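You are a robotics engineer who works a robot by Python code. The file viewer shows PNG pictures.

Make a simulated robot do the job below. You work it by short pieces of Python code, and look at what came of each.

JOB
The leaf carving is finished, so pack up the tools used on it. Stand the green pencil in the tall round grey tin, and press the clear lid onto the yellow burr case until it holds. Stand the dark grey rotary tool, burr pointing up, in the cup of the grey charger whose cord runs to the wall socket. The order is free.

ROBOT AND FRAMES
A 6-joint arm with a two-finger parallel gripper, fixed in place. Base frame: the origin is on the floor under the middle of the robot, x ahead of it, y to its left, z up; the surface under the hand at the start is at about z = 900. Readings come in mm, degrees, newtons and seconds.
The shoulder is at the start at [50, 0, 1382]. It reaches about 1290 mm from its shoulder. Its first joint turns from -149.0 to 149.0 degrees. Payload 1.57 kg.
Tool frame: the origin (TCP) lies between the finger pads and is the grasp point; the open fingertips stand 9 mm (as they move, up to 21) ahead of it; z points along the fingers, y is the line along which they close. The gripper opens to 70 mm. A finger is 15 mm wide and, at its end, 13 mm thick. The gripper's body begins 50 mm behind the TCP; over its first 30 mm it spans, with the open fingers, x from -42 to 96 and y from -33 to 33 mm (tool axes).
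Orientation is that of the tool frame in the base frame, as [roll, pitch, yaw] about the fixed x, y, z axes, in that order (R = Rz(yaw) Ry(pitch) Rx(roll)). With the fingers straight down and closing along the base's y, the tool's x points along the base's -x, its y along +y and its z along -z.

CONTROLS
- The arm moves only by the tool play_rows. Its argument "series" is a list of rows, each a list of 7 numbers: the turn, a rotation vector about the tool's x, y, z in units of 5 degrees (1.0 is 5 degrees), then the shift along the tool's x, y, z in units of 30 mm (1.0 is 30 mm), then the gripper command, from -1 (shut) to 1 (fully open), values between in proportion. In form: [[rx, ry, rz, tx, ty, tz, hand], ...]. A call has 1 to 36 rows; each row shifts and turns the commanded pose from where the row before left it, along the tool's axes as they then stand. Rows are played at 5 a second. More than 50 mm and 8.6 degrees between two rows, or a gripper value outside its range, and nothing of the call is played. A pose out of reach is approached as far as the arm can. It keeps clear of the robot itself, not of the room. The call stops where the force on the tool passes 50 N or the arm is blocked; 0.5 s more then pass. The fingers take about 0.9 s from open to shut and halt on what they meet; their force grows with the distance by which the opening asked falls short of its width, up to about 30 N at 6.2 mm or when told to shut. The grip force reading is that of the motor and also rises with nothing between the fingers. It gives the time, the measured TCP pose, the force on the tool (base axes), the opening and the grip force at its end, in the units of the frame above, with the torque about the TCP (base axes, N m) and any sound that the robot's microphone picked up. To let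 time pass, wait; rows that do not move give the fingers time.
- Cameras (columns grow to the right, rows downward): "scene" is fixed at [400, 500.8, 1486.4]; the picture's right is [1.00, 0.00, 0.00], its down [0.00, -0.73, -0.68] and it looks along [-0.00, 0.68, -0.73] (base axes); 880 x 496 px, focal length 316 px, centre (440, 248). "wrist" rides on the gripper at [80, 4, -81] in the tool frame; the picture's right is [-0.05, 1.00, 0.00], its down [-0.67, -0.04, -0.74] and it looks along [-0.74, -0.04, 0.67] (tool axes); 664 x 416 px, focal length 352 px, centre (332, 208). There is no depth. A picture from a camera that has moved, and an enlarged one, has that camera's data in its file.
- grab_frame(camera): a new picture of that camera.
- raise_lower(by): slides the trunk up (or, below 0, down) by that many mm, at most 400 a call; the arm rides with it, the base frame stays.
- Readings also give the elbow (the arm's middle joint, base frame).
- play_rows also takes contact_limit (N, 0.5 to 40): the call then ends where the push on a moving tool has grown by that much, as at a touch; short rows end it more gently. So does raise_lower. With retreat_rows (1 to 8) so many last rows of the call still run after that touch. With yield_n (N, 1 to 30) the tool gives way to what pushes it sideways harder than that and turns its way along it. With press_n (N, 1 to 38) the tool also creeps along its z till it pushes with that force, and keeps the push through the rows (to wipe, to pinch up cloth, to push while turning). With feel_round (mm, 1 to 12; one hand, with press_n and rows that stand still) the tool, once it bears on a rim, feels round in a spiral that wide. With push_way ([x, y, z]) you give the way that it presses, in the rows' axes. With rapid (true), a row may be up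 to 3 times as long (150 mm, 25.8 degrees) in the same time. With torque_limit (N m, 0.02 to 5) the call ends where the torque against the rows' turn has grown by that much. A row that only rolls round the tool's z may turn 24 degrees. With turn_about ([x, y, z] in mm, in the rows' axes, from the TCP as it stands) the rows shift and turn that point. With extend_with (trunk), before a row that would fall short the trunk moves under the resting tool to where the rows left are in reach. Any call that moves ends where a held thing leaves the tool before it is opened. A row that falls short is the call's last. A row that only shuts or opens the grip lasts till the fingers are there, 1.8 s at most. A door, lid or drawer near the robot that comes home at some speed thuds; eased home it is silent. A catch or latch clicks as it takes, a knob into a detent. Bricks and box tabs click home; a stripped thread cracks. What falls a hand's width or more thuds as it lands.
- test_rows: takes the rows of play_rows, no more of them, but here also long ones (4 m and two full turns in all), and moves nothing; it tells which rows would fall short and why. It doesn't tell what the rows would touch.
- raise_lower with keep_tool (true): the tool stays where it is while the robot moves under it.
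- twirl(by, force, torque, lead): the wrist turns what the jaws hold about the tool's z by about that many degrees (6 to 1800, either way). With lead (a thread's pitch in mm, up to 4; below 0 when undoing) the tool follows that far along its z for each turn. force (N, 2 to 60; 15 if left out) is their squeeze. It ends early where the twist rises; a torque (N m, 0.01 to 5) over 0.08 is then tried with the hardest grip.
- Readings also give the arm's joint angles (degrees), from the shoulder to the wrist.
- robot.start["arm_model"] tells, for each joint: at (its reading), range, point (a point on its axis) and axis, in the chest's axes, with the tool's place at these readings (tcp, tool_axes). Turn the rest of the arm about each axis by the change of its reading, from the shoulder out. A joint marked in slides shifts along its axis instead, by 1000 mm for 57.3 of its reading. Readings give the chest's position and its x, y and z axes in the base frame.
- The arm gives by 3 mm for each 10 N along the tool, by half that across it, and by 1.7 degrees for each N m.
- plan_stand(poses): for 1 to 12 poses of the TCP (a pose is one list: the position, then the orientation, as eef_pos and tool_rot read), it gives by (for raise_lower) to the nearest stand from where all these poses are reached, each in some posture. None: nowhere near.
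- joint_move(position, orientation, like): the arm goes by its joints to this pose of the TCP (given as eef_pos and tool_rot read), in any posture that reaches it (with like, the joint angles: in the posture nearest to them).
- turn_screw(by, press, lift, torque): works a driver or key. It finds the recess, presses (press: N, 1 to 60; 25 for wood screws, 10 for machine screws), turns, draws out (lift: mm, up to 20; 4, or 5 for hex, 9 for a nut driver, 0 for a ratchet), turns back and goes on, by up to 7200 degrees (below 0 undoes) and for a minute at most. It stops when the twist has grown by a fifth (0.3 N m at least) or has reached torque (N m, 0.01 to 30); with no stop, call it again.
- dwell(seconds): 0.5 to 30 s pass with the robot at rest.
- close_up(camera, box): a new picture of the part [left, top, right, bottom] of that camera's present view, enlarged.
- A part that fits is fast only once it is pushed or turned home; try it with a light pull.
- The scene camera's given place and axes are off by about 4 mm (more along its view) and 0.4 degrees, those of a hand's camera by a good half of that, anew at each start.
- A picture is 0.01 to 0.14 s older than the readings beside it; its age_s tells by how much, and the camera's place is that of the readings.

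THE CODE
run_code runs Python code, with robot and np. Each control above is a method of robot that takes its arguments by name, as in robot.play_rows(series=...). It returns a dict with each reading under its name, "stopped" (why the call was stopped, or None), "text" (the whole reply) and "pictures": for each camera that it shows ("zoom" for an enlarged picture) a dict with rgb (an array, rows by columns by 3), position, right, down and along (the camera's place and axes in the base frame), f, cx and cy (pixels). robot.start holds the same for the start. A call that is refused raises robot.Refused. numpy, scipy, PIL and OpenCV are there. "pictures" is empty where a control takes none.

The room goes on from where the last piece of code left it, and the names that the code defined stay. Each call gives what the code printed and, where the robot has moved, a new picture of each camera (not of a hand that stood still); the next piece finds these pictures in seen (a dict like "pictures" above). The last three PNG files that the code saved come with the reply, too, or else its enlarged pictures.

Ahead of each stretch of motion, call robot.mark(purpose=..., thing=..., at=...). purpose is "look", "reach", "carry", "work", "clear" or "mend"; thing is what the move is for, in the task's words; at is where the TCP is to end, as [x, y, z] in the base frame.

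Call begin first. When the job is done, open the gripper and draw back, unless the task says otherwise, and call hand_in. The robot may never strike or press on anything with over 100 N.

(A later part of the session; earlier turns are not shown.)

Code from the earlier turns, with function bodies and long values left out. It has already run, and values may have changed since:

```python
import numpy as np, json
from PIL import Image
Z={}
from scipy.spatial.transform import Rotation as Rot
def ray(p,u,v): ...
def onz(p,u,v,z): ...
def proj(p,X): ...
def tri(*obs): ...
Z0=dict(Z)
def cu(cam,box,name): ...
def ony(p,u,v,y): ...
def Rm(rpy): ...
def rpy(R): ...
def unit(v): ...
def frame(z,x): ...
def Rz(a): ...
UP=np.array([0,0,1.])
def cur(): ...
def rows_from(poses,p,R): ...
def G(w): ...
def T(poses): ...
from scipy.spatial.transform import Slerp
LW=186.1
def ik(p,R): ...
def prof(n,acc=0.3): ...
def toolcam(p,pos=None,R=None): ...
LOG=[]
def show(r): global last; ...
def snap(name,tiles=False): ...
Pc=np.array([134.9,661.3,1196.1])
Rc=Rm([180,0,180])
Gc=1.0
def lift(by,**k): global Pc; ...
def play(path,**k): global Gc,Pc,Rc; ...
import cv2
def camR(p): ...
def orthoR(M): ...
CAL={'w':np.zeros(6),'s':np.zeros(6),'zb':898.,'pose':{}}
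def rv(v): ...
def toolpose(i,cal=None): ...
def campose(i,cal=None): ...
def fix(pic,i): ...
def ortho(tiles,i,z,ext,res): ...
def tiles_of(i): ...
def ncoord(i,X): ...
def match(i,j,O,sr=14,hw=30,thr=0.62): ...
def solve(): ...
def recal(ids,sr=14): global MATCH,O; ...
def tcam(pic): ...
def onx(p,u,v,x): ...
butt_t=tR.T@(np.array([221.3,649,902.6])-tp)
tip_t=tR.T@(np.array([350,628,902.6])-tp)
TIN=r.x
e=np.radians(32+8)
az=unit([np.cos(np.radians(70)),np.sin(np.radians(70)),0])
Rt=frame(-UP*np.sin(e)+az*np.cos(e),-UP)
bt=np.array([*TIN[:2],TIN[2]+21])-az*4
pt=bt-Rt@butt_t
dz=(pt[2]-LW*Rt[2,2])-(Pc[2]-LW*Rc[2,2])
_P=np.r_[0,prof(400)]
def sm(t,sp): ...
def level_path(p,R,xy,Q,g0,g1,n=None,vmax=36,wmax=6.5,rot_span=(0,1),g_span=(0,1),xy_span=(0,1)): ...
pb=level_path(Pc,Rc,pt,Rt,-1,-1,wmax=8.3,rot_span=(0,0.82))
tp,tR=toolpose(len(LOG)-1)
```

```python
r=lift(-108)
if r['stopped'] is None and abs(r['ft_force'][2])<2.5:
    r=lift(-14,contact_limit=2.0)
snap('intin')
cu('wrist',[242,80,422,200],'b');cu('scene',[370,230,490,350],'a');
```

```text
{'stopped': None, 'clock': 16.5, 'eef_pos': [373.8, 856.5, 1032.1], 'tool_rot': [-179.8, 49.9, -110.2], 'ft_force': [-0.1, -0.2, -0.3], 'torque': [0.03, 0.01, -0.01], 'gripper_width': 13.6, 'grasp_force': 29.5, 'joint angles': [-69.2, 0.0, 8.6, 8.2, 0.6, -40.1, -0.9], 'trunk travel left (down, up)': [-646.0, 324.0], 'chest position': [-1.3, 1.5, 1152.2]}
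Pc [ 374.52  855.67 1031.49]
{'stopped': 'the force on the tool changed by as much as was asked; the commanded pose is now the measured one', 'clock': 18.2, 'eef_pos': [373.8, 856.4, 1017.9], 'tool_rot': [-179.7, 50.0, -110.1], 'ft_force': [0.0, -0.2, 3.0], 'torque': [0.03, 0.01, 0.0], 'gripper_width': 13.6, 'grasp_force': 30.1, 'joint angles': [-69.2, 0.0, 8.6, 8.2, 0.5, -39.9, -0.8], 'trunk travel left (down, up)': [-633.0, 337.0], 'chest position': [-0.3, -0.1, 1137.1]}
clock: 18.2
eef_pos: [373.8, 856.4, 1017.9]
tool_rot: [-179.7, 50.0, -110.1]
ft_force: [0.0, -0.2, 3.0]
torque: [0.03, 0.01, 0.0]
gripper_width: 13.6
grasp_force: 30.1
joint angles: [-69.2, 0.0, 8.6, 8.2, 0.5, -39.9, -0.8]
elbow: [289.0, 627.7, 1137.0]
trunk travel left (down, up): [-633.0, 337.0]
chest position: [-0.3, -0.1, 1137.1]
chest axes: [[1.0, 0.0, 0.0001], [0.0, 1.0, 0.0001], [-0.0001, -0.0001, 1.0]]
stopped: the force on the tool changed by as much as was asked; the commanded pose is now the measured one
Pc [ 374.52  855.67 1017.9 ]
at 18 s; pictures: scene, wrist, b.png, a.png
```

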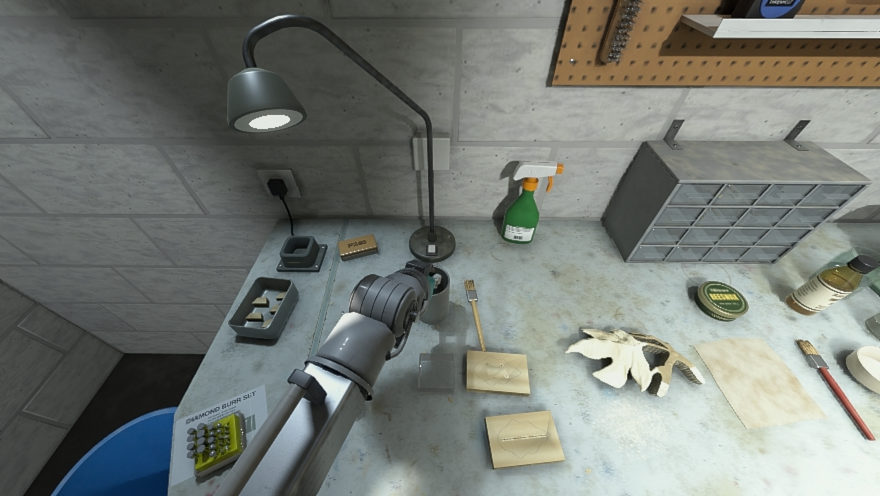

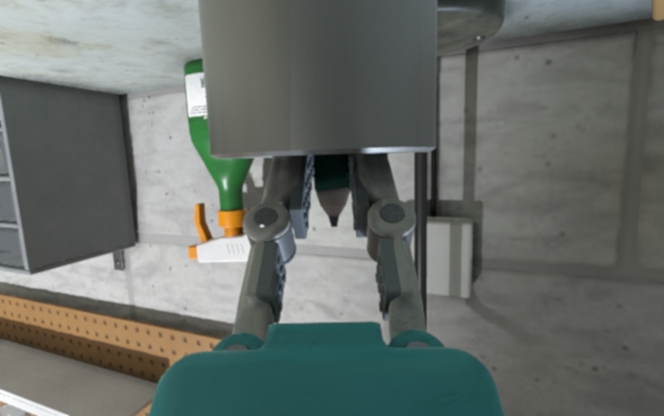

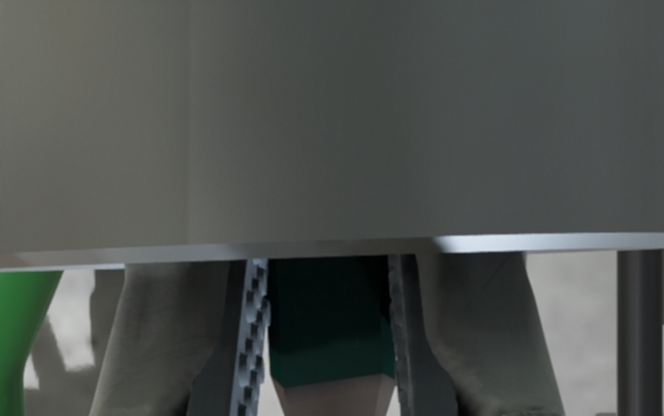

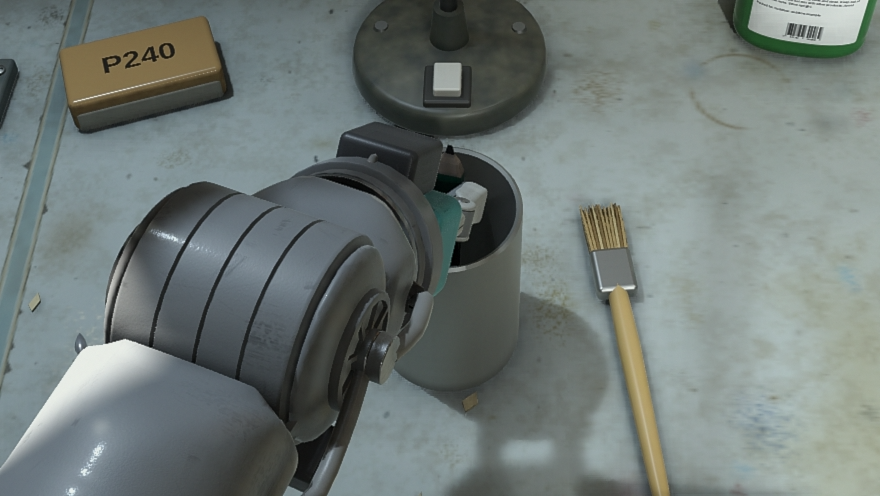

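```python
Pc,Rc=cur()
robot.mark(purpose='clear',thing='green pencil',at=[374,856,1063])
play([(Pc,Rc,G(24))])
lift(45)
snap('tinup')
cu('scene',[370,230,490,350],'c');
sl_=fix(Z0['lid'],'s');wl=fix(Z0['wlid'],0)
for a_,b_ in [((340,114),(474,158)),((329,323),(184,166)),((552,324),(190,356)),((548,115),(449,346)),((336,366),(190,65))]:
    print(tri((sl_,*a_),(wl,*b_)))
ims=[ortho(tl,i,933.5,[345,435,673,763],0.2)[0] for tl,i in [([Z0['lid']],'s'),([Z0['wlid']],0),(LOG[2]['wt'],2),(LOG[4]['wt'],4)]]
ims2=[ortho(tl,i,899.3,[345,435,673,763],0.2)[0] for tl,i in [([Z0['lid']],'s'),([Z0['wlid']],0),(LOG[2]['wt'],2),(LOG[4]['wt'],4)]]
Image.fromarray(np.vstack([np.hstack(ims),np.hstack(ims2)])).save('a.png')
Image.fromarray(np.vstack([LOG[3]['wt'][5]['rgb'],LOG[3]['wt'][8]['rgb']])).save('b.png')
```

```text
{'stopped': None, 'clock': 18.7, 'eef_pos': [373.7, 856.5, 1017.6], 'tool_rot': [-179.7, 50.0, -110.1], 'ft_force': [0.3, -0.4, 0.8], 'mean force': [0.54, 0.3, 0.69], 'torque': [-0.01, -0.01, -0.01], 'gripper_width': 24.4, 'grasp_force': 0.1, 'joint angles': [-69.2, 0.0, 8.6, 8.2, 0.5, -39.9, -0.8], "joints allow a turn about the tool's z of": [170.0, -170.0], 'trunk travel left (down, up)': [-633.0, 337.0], 'chest position': [-0.2, 0.1, 1137.0]}
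err [-0.1  0.1 -0.3] [0. 0. 0.]
{'stopped': None, 'clock': 20.0, 'eef_pos': [374.0, 855.9, 1060.5], 'tool_rot': [-179.7, 50.0, -110.1], 'ft_force': [-0.6, 0.7, 0.2], 'torque': [0.0, -0.02, 0.01], 'gripper_width': 24.4, 'grasp_force': 0.1, 'joint angles': [-69.2, 0.0, 8.6, 8.2, 0.5, -39.9, -0.8], 'trunk travel left (down, up)': [-678.0, 292.0], 'chest position': [-0.6, 0.4, 1182.9]}
Pc [ 373.8  856.4 1062.9]
(array([358.97, 749.21, 932.95]), [0.4, 0.4])
(array([358.79, 687.92, 933.23]), [1.1, 1.1])
(array([420.11, 689.35, 932.22]), [0.4, 0.4])
(array([420.37, 750.44, 931.  ]), [0.4, 0.4])
(array([359.34, 689.78, 897.27]), [0.3, 0.3])
at 20 s; pictures: scene, wrist, c.png, a.png, b.png
```

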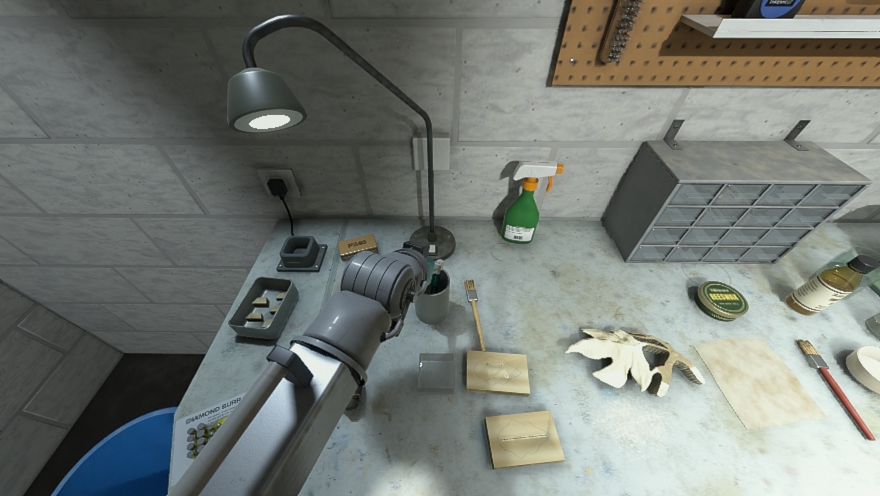

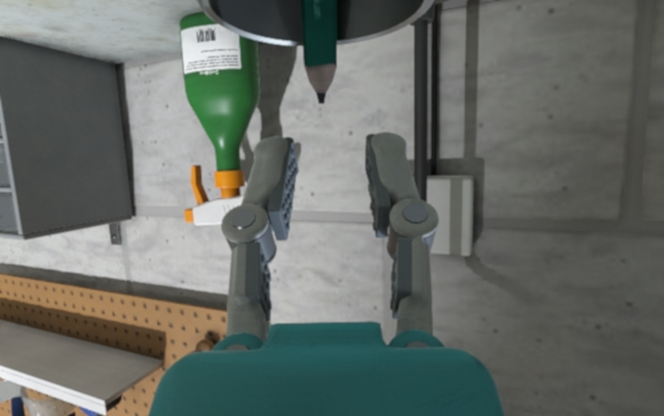

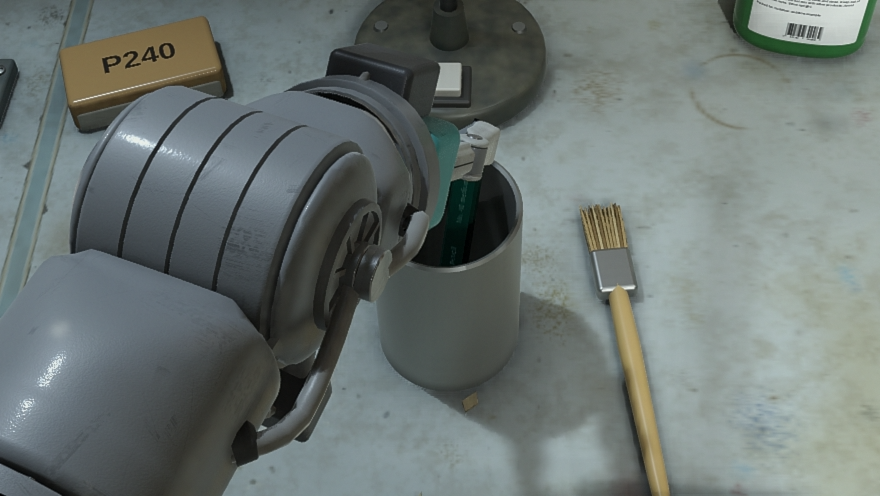

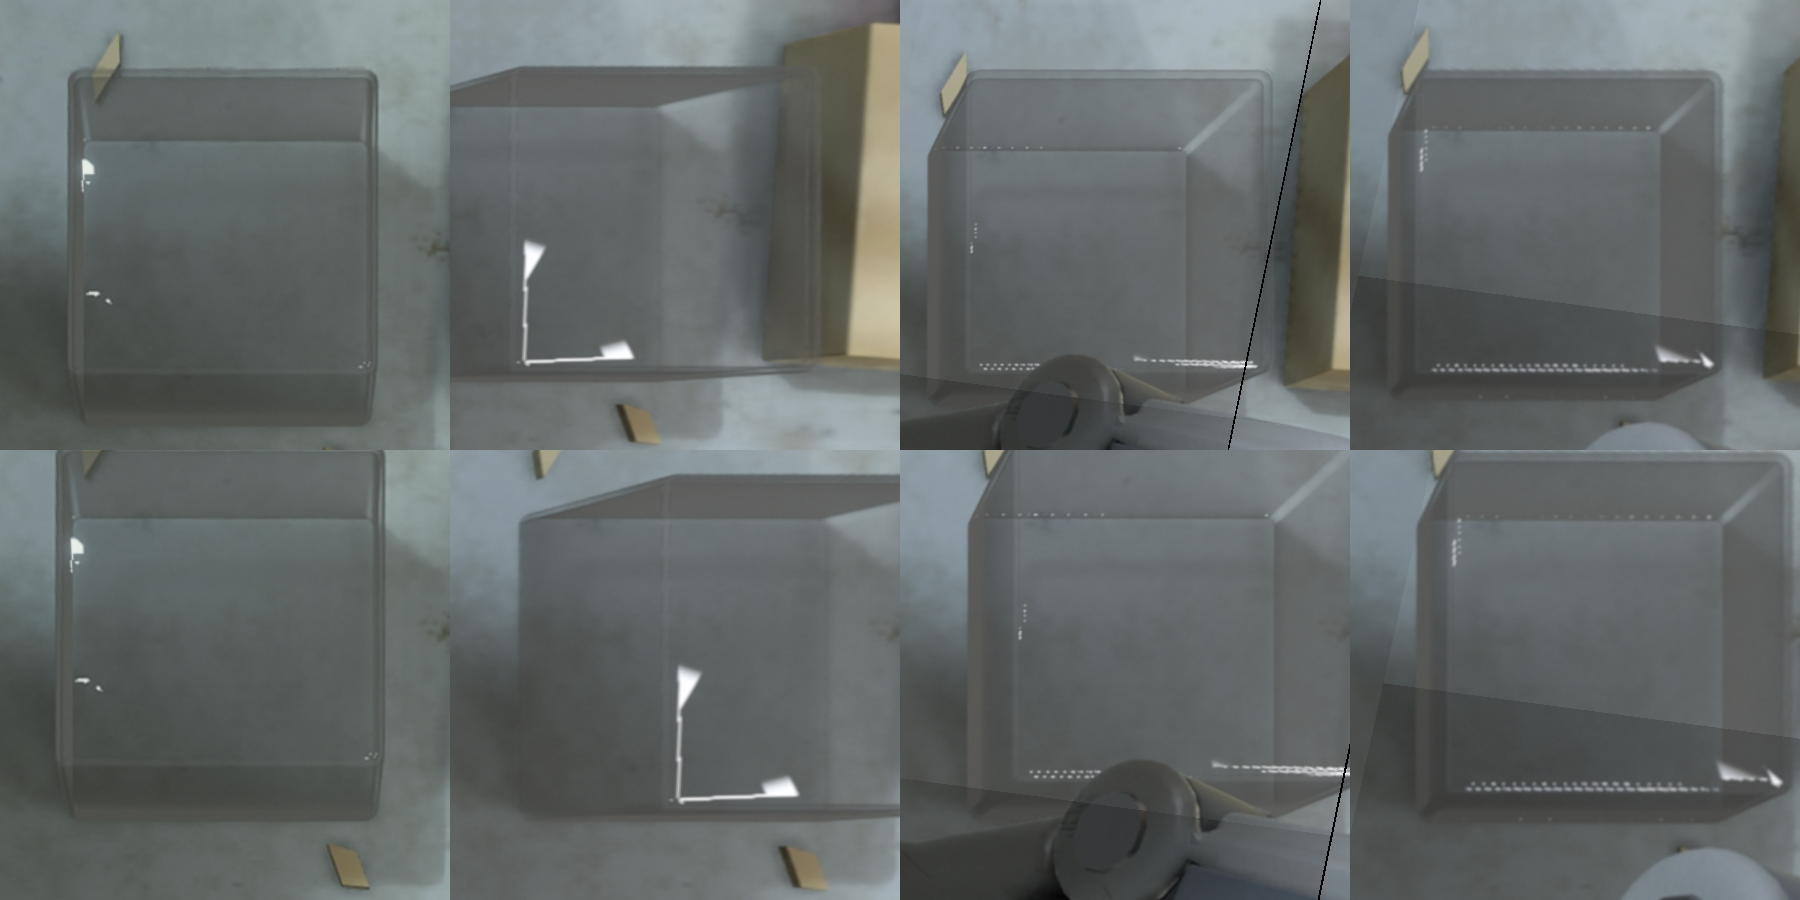

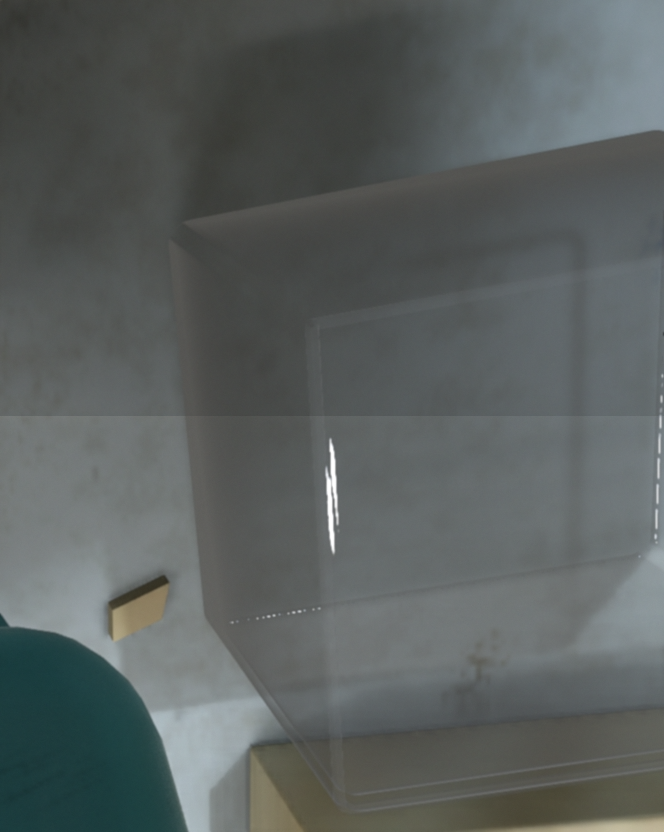

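```python
Rl=Rz(-0.3)@Rm([180,0,180])
Pc=np.array([373.85,856.3,1062.5])
pc_=level_path(Pc,Rc,[389.7,719.2],Rl,Gc,1,wmax=8.0,g_span=(0.3,1),xy_span=(0,0.9))
print(len(pc_),robot.test_rows(series=rows_from(pc_,Pc,Rc))['text'])
ok=True
for q,Q,g in pc_:
    for s in(-1,1):
        f=q+Q@[7,s*(17.5*(g+1)+13),21]
        if f[2]<TIN[2]+10 and np.linalg.norm(f[:2]-TIN[:2])<55: ok=False;print('near',f)
if ok:
    robot.mark(purpose='reach',thing='clear lid',at=[389.7,719.2,927])
    play(pc_)
    snap('prelid',True)
    cu('wrist',[212,130,452,280],'a');cu('scene',[370,230,490,350],'c');cu('scene',[176,405,266,488],'case2')
```

```text
14 every row is in reach
near [ 363.2   829.1  1012.11]
near [ 364.76  817.38 1004.35]
at 20 s; pictures: scene, wrist
```

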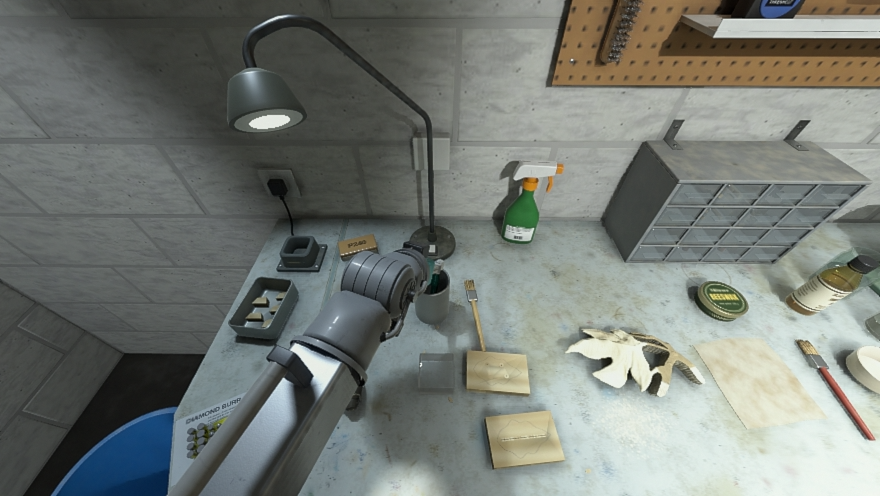

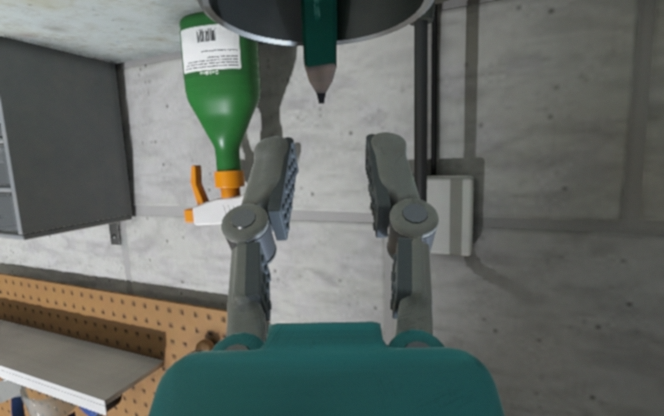

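```python
pc_=level_path(Pc,Rc,[389.7,719.2],Rl,Gc,1,wmax=8.2,g_span=(0.4,1),xy_span=(0,0.85),rot_span=(0.12,1))
print(len(pc_),robot.test_rows(series=rows_from(pc_,Pc,Rc))['text'])
ok=True
for q,Q,g in pc_:
    for s in(-1,1):
        f=q+Q@[7,s*(17.5*(g+1)+13),21]
        if f[2]<TIN[2]+10 and np.linalg.norm(f[:2]-TIN[:2])<55: ok=False;print('near',f)
if ok:
    robot.mark(purpose='reach',thing='clear lid',at=[389.7,719.2,927])
    play(pc_)
    snap('prelid',True)
    cu('wrist',[212,130,452,280],'a');cu('scene',[370,230,490,350],'c');cu('scene',[176,405,266,488],'case2')
```

```text
15 every row is in reach
{'stopped': None, 'clock': 23.2, 'eef_pos': [389.9, 718.5, 996.0], 'tool_rot': [-179.8, 0.1, 179.7], 'ft_force': [-0.9, -0.1, -0.4], 'torque': [0.01, 0.01, -0.03], 'gripper_width': 69.9, 'grasp_force': 0.0, 'joint angles': [-64.8, 0.0, 9.2, 8.8, -0.1, -90.1, 65.0], "joints allow a turn about the tool's z of": [100.0, -230.0], 'trunk travel left (down, up)': [-678.0, 292.0], 'chest position': [-0.4, -0.6, 1183.8]}
err [ 0.2  -0.7  -0.02] [-0.2 -0.1 -0. ]
at 23 s; pictures: scene, wrist, a.png, c.png, case2.png
```

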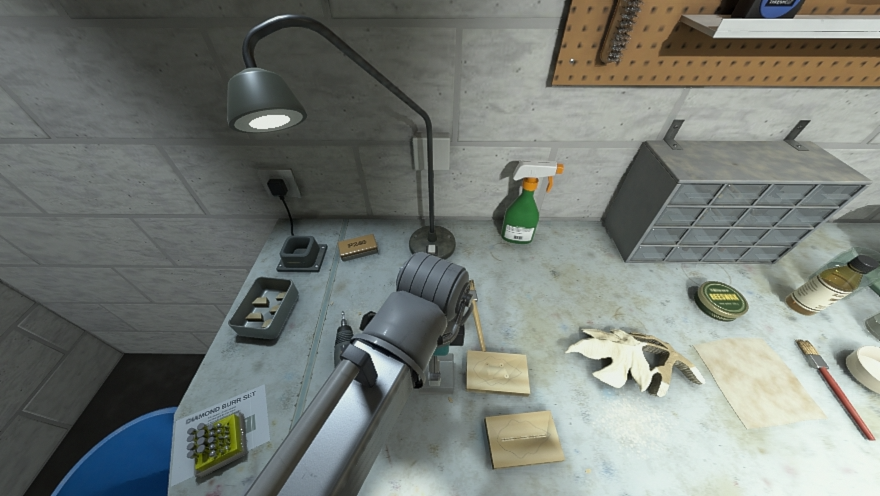

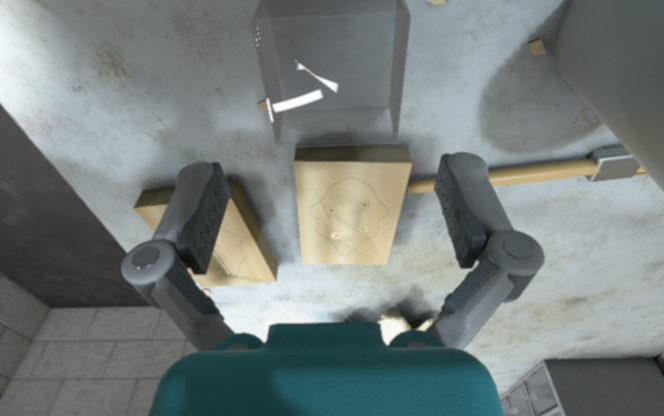

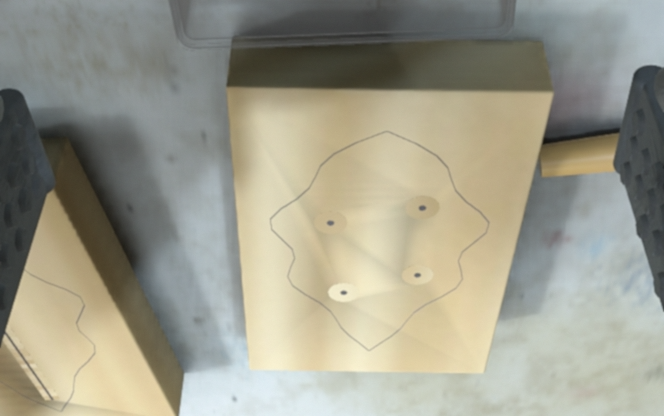

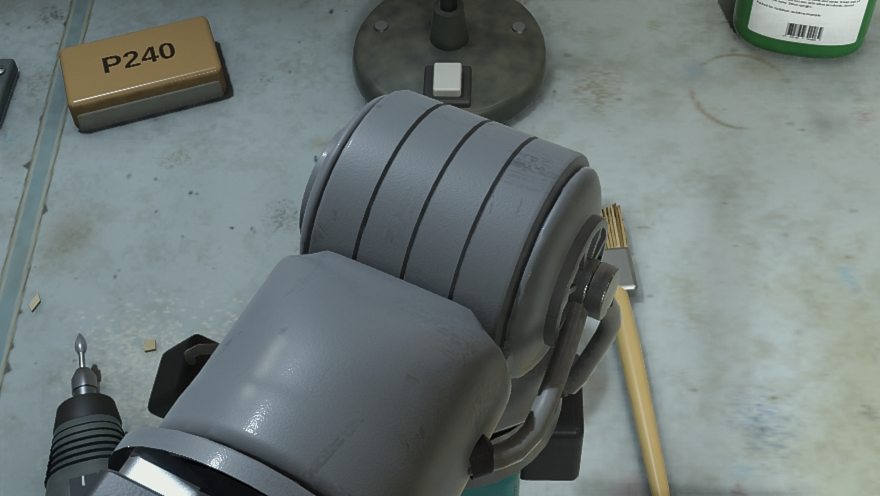

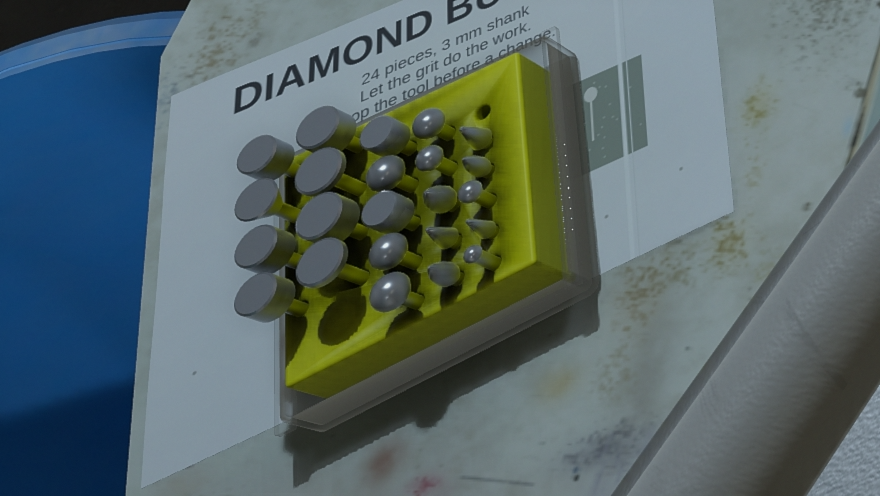

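```python
print([(i,d['name']) for i,d in enumerate(LOG)])
recal([0,1,2,3,4,8],10)
print(toolpose(8)[0],rpy(toolpose(8)[1]))
def grid(im,ext,res,cx,cy,hx,hy,ang=0,col=(255,0,0)):
    im=im.copy();c=[(Rz(ang)@[sx*hx,sy*hy,0])[:2]+[cx,cy] for sx,sy in[(1,1),(1,-1),(-1,-1),(-1,1)]]
    P=[np.array([(q[0]-ext[0])/res,(ext[3]-q[1])/res]) for q in c]
    for k in range(4):
        for s0,s1 in[(0.1,0.2),(0.45,0.55),(0.8,0.9)]:
            a_=P[k]+(P[(k+1)%4]-P[k])*s0;b_=P[k]+(P[(k+1)%4]-P[k])*s1
            cv2.line(im,tuple(int(v*16) for v in a_),tuple(int(v*16) for v in b_),col,1,cv2.LINE_AA,4)
    return im
E=[350,430,679,759]
ims=[grid(ortho(tl,i,z,E,0.16)[0],E,0.16,389.7,719.2,31,31,-0.3) for z in(932.5,CAL['zb']) for tl,i in [([Z0['lid']],'s'),(LOG[2]['wt'],2),(LOG[8]['wt'],8)]]
Image.fromarray(np.vstack([np.hstack(ims[:3]),np.hstack(ims[3:])])).save('a.png')
```

```text
[(0, 'start'), (1, 'low1'), (2, 'prepen'), (3, 'pengrip'), (4, 'penup'), (5, 'overtin'), (6, 'intin'), (7, 'tinup'), (8, 'prelid')]
w [-0.04 -0.77  0.13 -0.04 -0.04 -0.2 ] [1.79 0.74 0.81 0.03 0.04 0.06]
s [-1.43 -0.57 -2.64 -0.19 -0.23 -0.28] [0.73 1.18 1.83 0.01 0.05 0.05]
zb 899.3666995838863 0.8281669878665625
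{0: array([ 0.17, -0.31, -0.34, -0.06,  0.02, -0.05]), 1: array([ 0.03, -0.03, -0.06, -0.02, -0.05, -0.  ]), 2: array([ 0.02,  0.02,  0.28,  0.01,  0.03, -0.06]), 3: array([-0.37,  0.35, -0.57,  0.08, -0.  ,  0.04]), 4: array([ 0.38,  0.17,  0.22, -0.01,  0.02,  0.01]), 8: array([-0.22, -0.19,  0.46,  0.01, -0.04,  0.03])}
{('s', 0): (295, 0.05), ('s', 1): (94, 0.06), ('s', 2): (86, 0.04), ('s', 3): (27, 0.07), ('s', 4): (157, 0.03), ('s', 8): (83, 0.05), (0, 1): (86, 0.04), (0, 2): (75, 0.04), (0, 3): (33, 0.08), (0, 4): (101, 0.05), (0, 8): (68, 0.09), (1, 2): (20, 0.04), (1, 3): (16, 0.14), (1, 4): (24, 0.05), (1, 8): (16, 0.05), (2, 3): (23, 0.06), (2, 4): (71, 0.04), (2, 8): (18, 0.07), (3, 4): (23, 0.1), (3, 8): (2, 0.13), (4, 8): (32, 0.05)}
[388.87 718.99 996.75] [-179.79    0.1   179.87]
at 23 s; pictures: a.png
```

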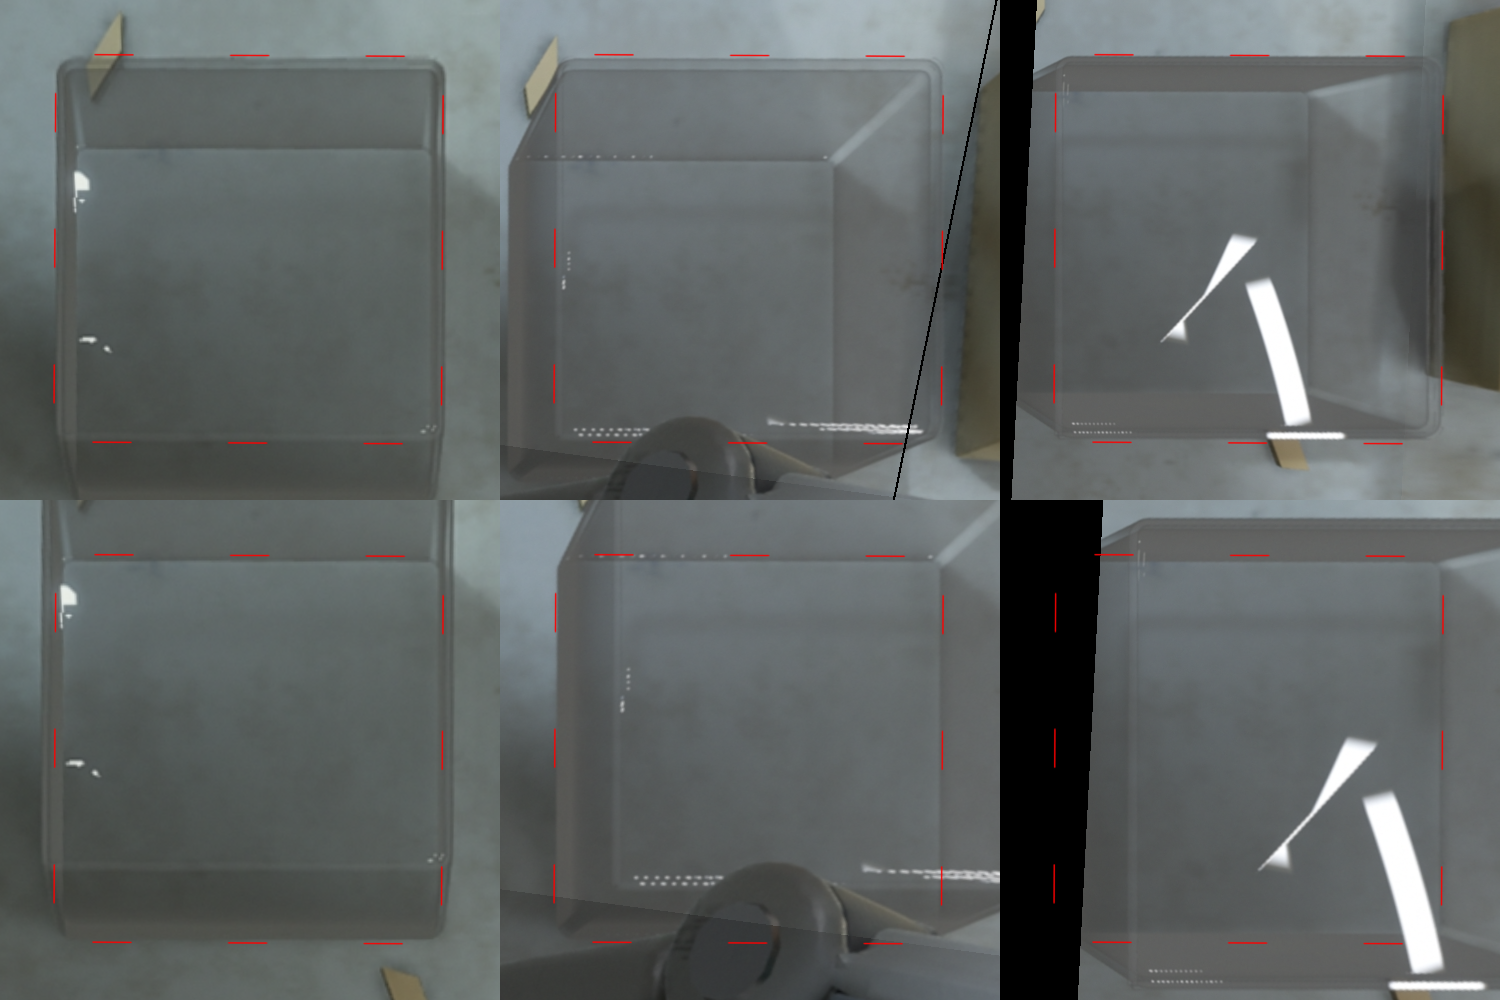

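```python
r=lift(-72.5)
if r['stopped'] is None and abs(r['ft_force'][2])<3:
    play([(Pc,Rc,-1)])
snap('lidgrip',True)
k=fix(Z0['case'],'s')
for z in (913,915,917,919):
    P=[onz(k,*q,z) for q in [(519,52),(537,261),(287,386)]]
    print(z,P,(P[0]+P[2])/2,np.linalg.norm(P[0]-P[1]),np.linalg.norm(P[1]-P[2]),np.degrees(np.arctan2(*(P[1]-P[2])[1::-1])),np.degrees(np.arctan2(*(P[0]-P[1])[1::-1])))
Image.fromarray(Z0['case']['rgb'][10:460,220:640]).resize((1260,1350),Image.BICUBIC).point(lambda v:min(255,int(v*1.7))).save('a.png')
```

```text
{'stopped': None, 'clock': 24.6, 'eef_pos': [388.7, 718.2, 924.8], 'tool_rot': [-179.8, 0.0, 179.8], 'ft_force': [0.1, -0.8, -0.3], 'torque': [-0.02, 0.03, 0.01], 'gripper_width': 69.9, 'grasp_force': 0.0, 'joint angles': [-64.8, 0.0, 9.2, 8.8, -0.1, -90.1, 64.9], 'trunk travel left (down, up)': [-605.0, 365.0], 'chest position': [0.0, 0.7, 1111.3]}
Pc [389.7  719.2  923.52]
{'stopped': None, 'clock': 25.9, 'eef_pos': [388.7, 718.2, 925.1], 'tool_rot': [-179.8, 0.1, 179.8], 'ft_force': [0.4, 2.8, 17.6], 'mean force': [0.52, 0.58, 5.74], 'torque': [-0.08, 0.03, 0.02], 'gripper_width': 61.8, 'grasp_force': 29.7, 'joint angles': [-64.8, 0.0, 9.3, 8.9, -0.1, -90.2, 64.9], "joints allow a turn about the tool's z of": [100.0, -230.0], 'trunk travel left (down, up)': [-605.0, 365.0], 'chest position': [-1.7, -0.5, 1109.7]}
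err [-1.   -1.    1.58] [-0.2 -0.1  0.1]
913 [array([ 53.87, 649.91, 913.  ]), array([ 81.13, 600.11, 913.  ]), array([ 30.23, 572.6 , 913.  ])] [ 42.05 611.25 913.  ] 56.77591932213572 57.860796272297904 28.38537418972055 118.69989324588228
915 [array([ 55.06, 649.39, 915.  ]), array([ 82.23, 599.76, 915.  ]), array([ 31.51, 572.35, 915.  ])] [ 43.28 610.87 915.  ] 56.578686368017735 57.65979458156969 28.385374189720665 118.69989324588232
917 [array([ 56.26, 648.86, 917.  ]), array([ 83.34, 599.41, 917.  ]), array([ 32.79, 572.09, 917.  ])] [ 44.52 610.48 917.  ] 56.381453413899834 57.458792890841416 28.38537418972055 118.69989324588228
919 [array([ 57.46, 648.34, 919.  ]), array([ 84.44, 599.06, 919.  ]), array([ 34.06, 571.84, 919.  ])] [ 45.76 610.09 919.  ] 56.18422045978195 57.25779120011308 28.38537418972047 118.69989324588231
at 26 s; pictures: scene, wrist, a.png
```

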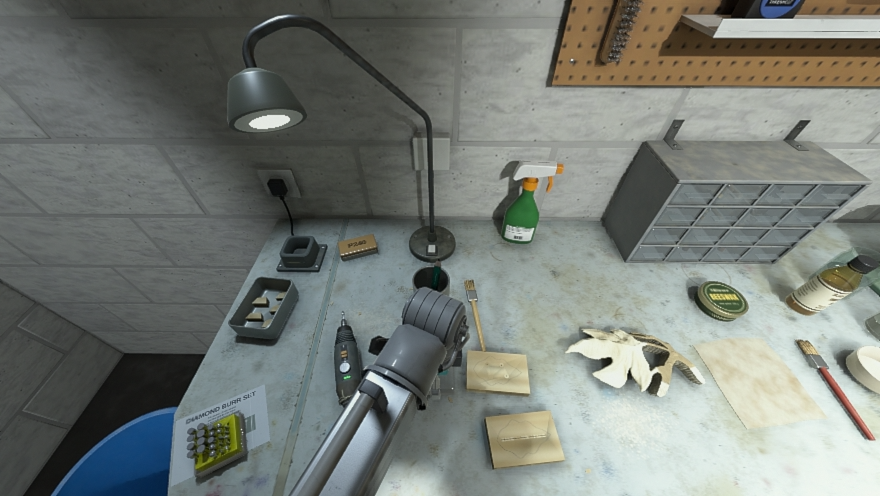

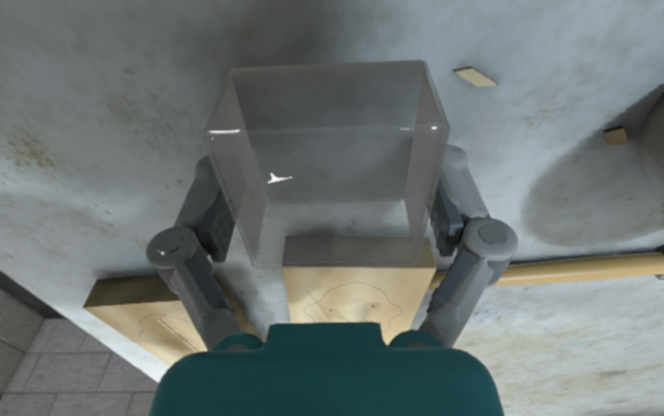

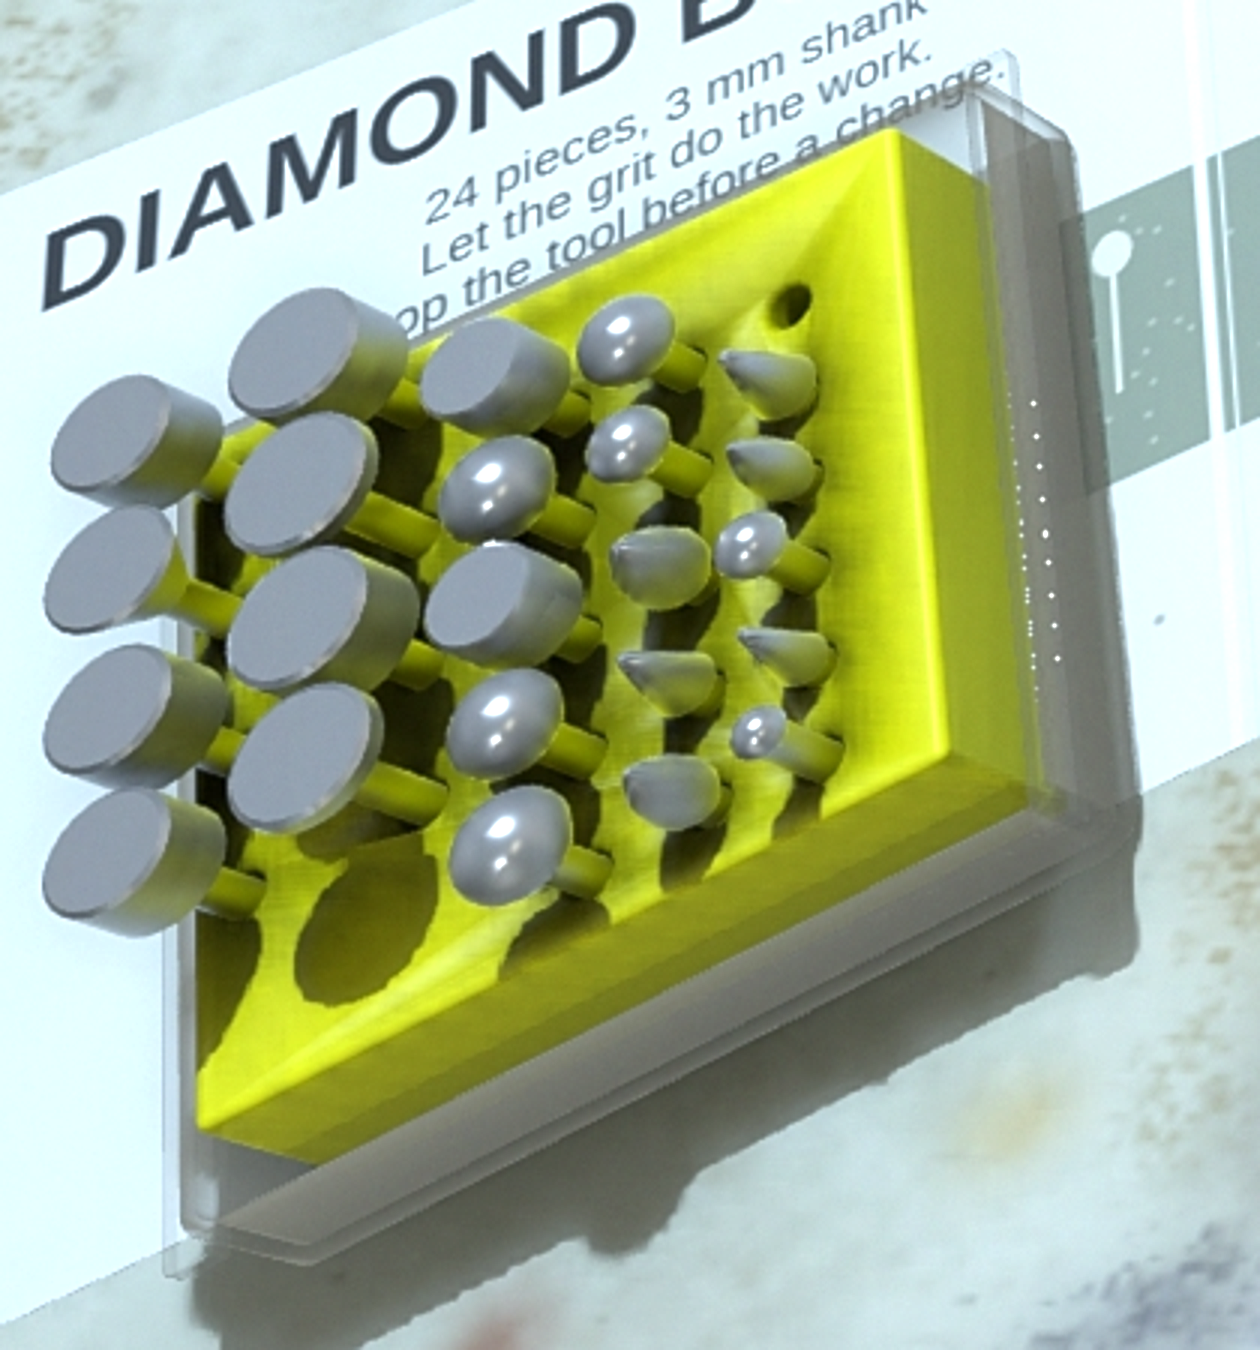

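```python
robot.mark(purpose='carry',thing='clear lid',at=[45,610,935])
lift(61)
snap('lidup',True)
def sq(P,Q,ang=28.5):
    d=Rz(-ang)@(P-Q); return (P+Q)/2,d[:2]
print('bottom',sq(onz(k,577,57,899.6),onz(k,325,432,899.6)),onz(k,601,290,899.6))
for z in (911,913,915,917,919):
    print(z,'flange',sq(onz(k,557.5,26,z),onz(k,274.5,436,z)),'wall',sq(onz(k,542,38,z),onz(k,281,419,z)))
print('yellow bottom?',[onz(k,*q,901) for q in [(549,72),(566,277),(325,398)]])
cu('wrist',[190,45,470,280],'lidh');cu('wrist',[195,50,335,150],'lidh1');cu('wrist',[330,50,470,150],'lidh2');
```

```text
{'stopped': None, 'clock': 27.2, 'eef_pos': [389.3, 718.7, 984.7], 'tool_rot': [-179.8, 0.1, 179.8], 'ft_force': [-0.3, 0.5, -1.0], 'torque': [-0.01, 0.04, -0.03], 'gripper_width': 61.8, 'grasp_force': 30.1, 'joint angles': [-64.8, 0.0, 9.2, 8.8, -0.1, -90.1, 64.9], 'trunk travel left (down, up)': [-666.0, 304.0], 'chest position': [0.8, 0.4, 1172.3]}
Pc [389.7  719.2  984.52]
bottom (array([ 49.71, 608.54, 899.6 ]), array([65.05, 64.23])) [ 93.63 596.06 899.6 ]
911 flange (array([ 45.92, 609.92, 911.  ]), array([70.81, 69.25])) wall (array([ 44.3 , 610.08, 911.  ]), array([65.23, 64.76]))
913 flange (array([ 47.14, 609.54, 913.  ]), array([70.57, 69.01])) wall (array([ 45.53, 609.69, 913.  ]), array([65.01, 64.53]))
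915 flange (array([ 48.36, 609.16, 915.  ]), array([70.32, 68.77])) wall (array([ 46.75, 609.31, 915.  ]), array([64.78, 64.31]))
917 flange (array([ 49.58, 608.78, 917.  ]), array([70.08, 68.53])) wall (array([ 47.98, 608.93, 917.  ]), array([64.55, 64.09]))
919 flange (array([ 50.8 , 608.39, 919.  ]), array([69.83, 68.29])) wall (array([ 49.2 , 608.54, 919.  ]), array([64.33, 63.86]))
yellow bottom? [array([ 57.51, 647.96, 901.  ]), array([ 83.83, 598.66, 901.  ]), array([ 33.63, 571.7 , 901.  ])]
at 27 s; pictures: scene, wrist, lidh.png, lidh1.png, lidh2.png
```

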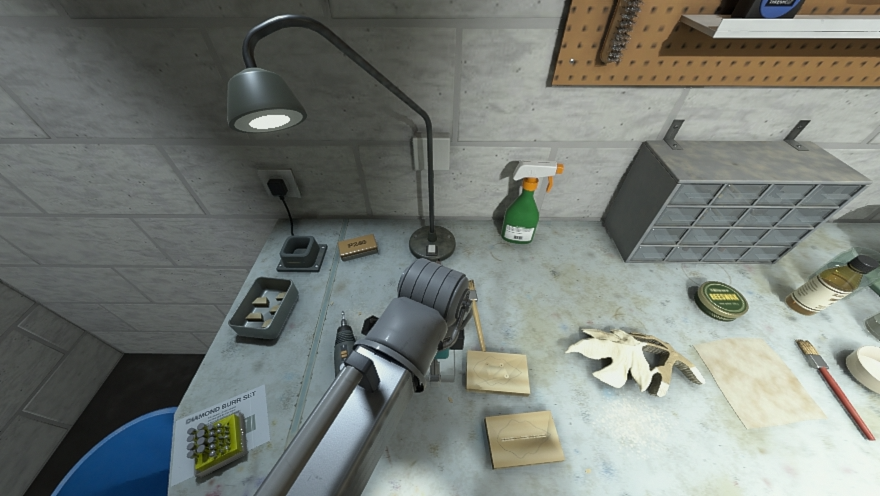

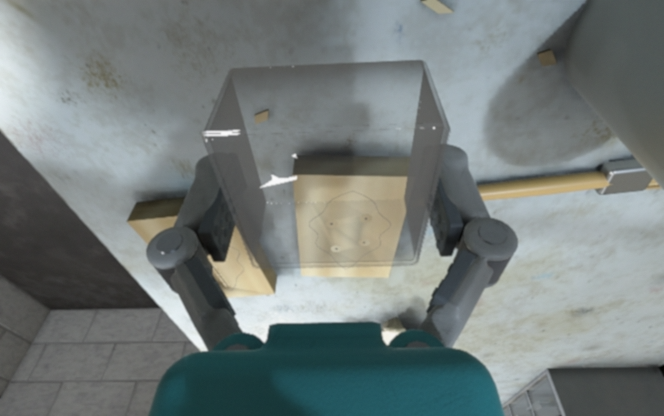

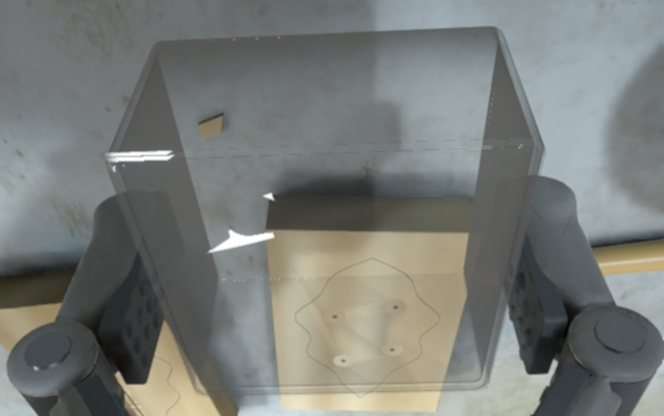

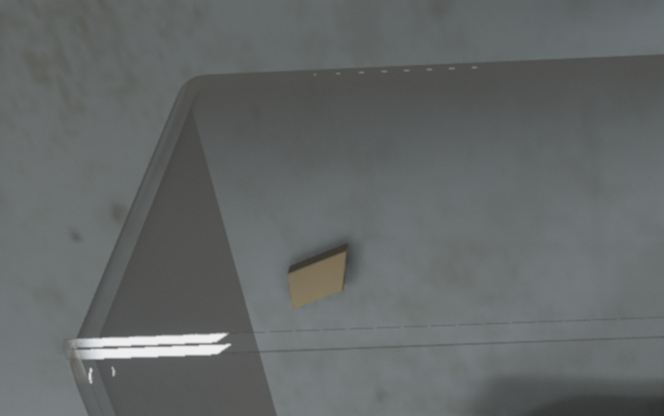

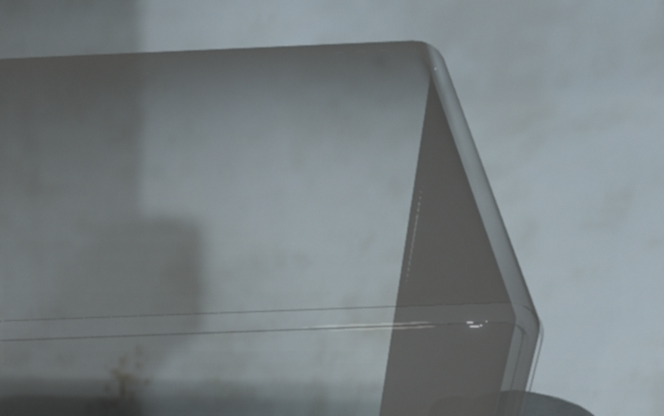

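```python
def drawbox(pic,cam,c,R,hx,hy,z0,z1,col=(255,0,0),im=None):
    im=np.ascontiguousarray(pic['rgb']).copy() if im is None else im
    V={(i,j,l):proj(cam,c+R@[i*hx,j*hy,(z0,z1)[l]])-0.5 for i in(-1,1) for j in(-1,1) for l in(0,1)}
    for A in V:
        for B in V:
            if A<B and sum(x!=y for x,y in zip(A,B))==1:
                for s0,s1 in[(0.08,0.2),(0.45,0.55),(0.8,0.92)]:
                    a_=V[A]+(V[B]-V[A])*s0;b_=V[A]+(V[B]-V[A])*s1
                    cv2.line(im,tuple(int(v*16) for v in a_),tuple(int(v*16) for v in b_),col,1,cv2.LINE_AA,4)
    return im
Rk=Rz(28.5)@Rm([180,0,180])
# bring my record of the commanded pose in line with the mean of the readings
Pc=np.array([389.0,718.7,985.0]);Rc=Rm([-179.8,0.08,179.82])
pd_=level_path(Pc,Rc,[49.2,608.2],Rk,-1,-1,vmax=40)
print(len(pd_),robot.test_rows(series=rows_from(pd_,Pc,Rc))['text'])
play(pd_)
snap('overcase',True)
cu('wrist',[222,0,442,138],'oc');cu('scene',[130,380,290,496],'ocs');cu('wrist',[190,45,470,280],'lidh')
```

```text
12 every row is in reach
{'stopped': None, 'clock': 30.0, 'eef_pos': [48.7, 608.4, 984.6], 'tool_rot': [179.6, -0.1, -151.4], 'ft_force': [0.9, -0.7, 0.1], 'torque': [0.02, -0.02, 0.0], 'gripper_width': 61.8, 'grasp_force': 29.6, 'joint angles': [-90.0, 0.0, 3.8, 3.5, 0.3, -89.7, 61.4], "joints allow a turn about the tool's z of": [110.0, -230.0], 'trunk travel left (down, up)': [-666.0, 304.0], 'chest position': [0.7, 0.3, 1172.2]}
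err [-0.5  0.2 -0.4] [0.3  0.28 0.1 ]
at 30 s; pictures: scene, wrist, oc.png, ocs.png, lidh.png
```

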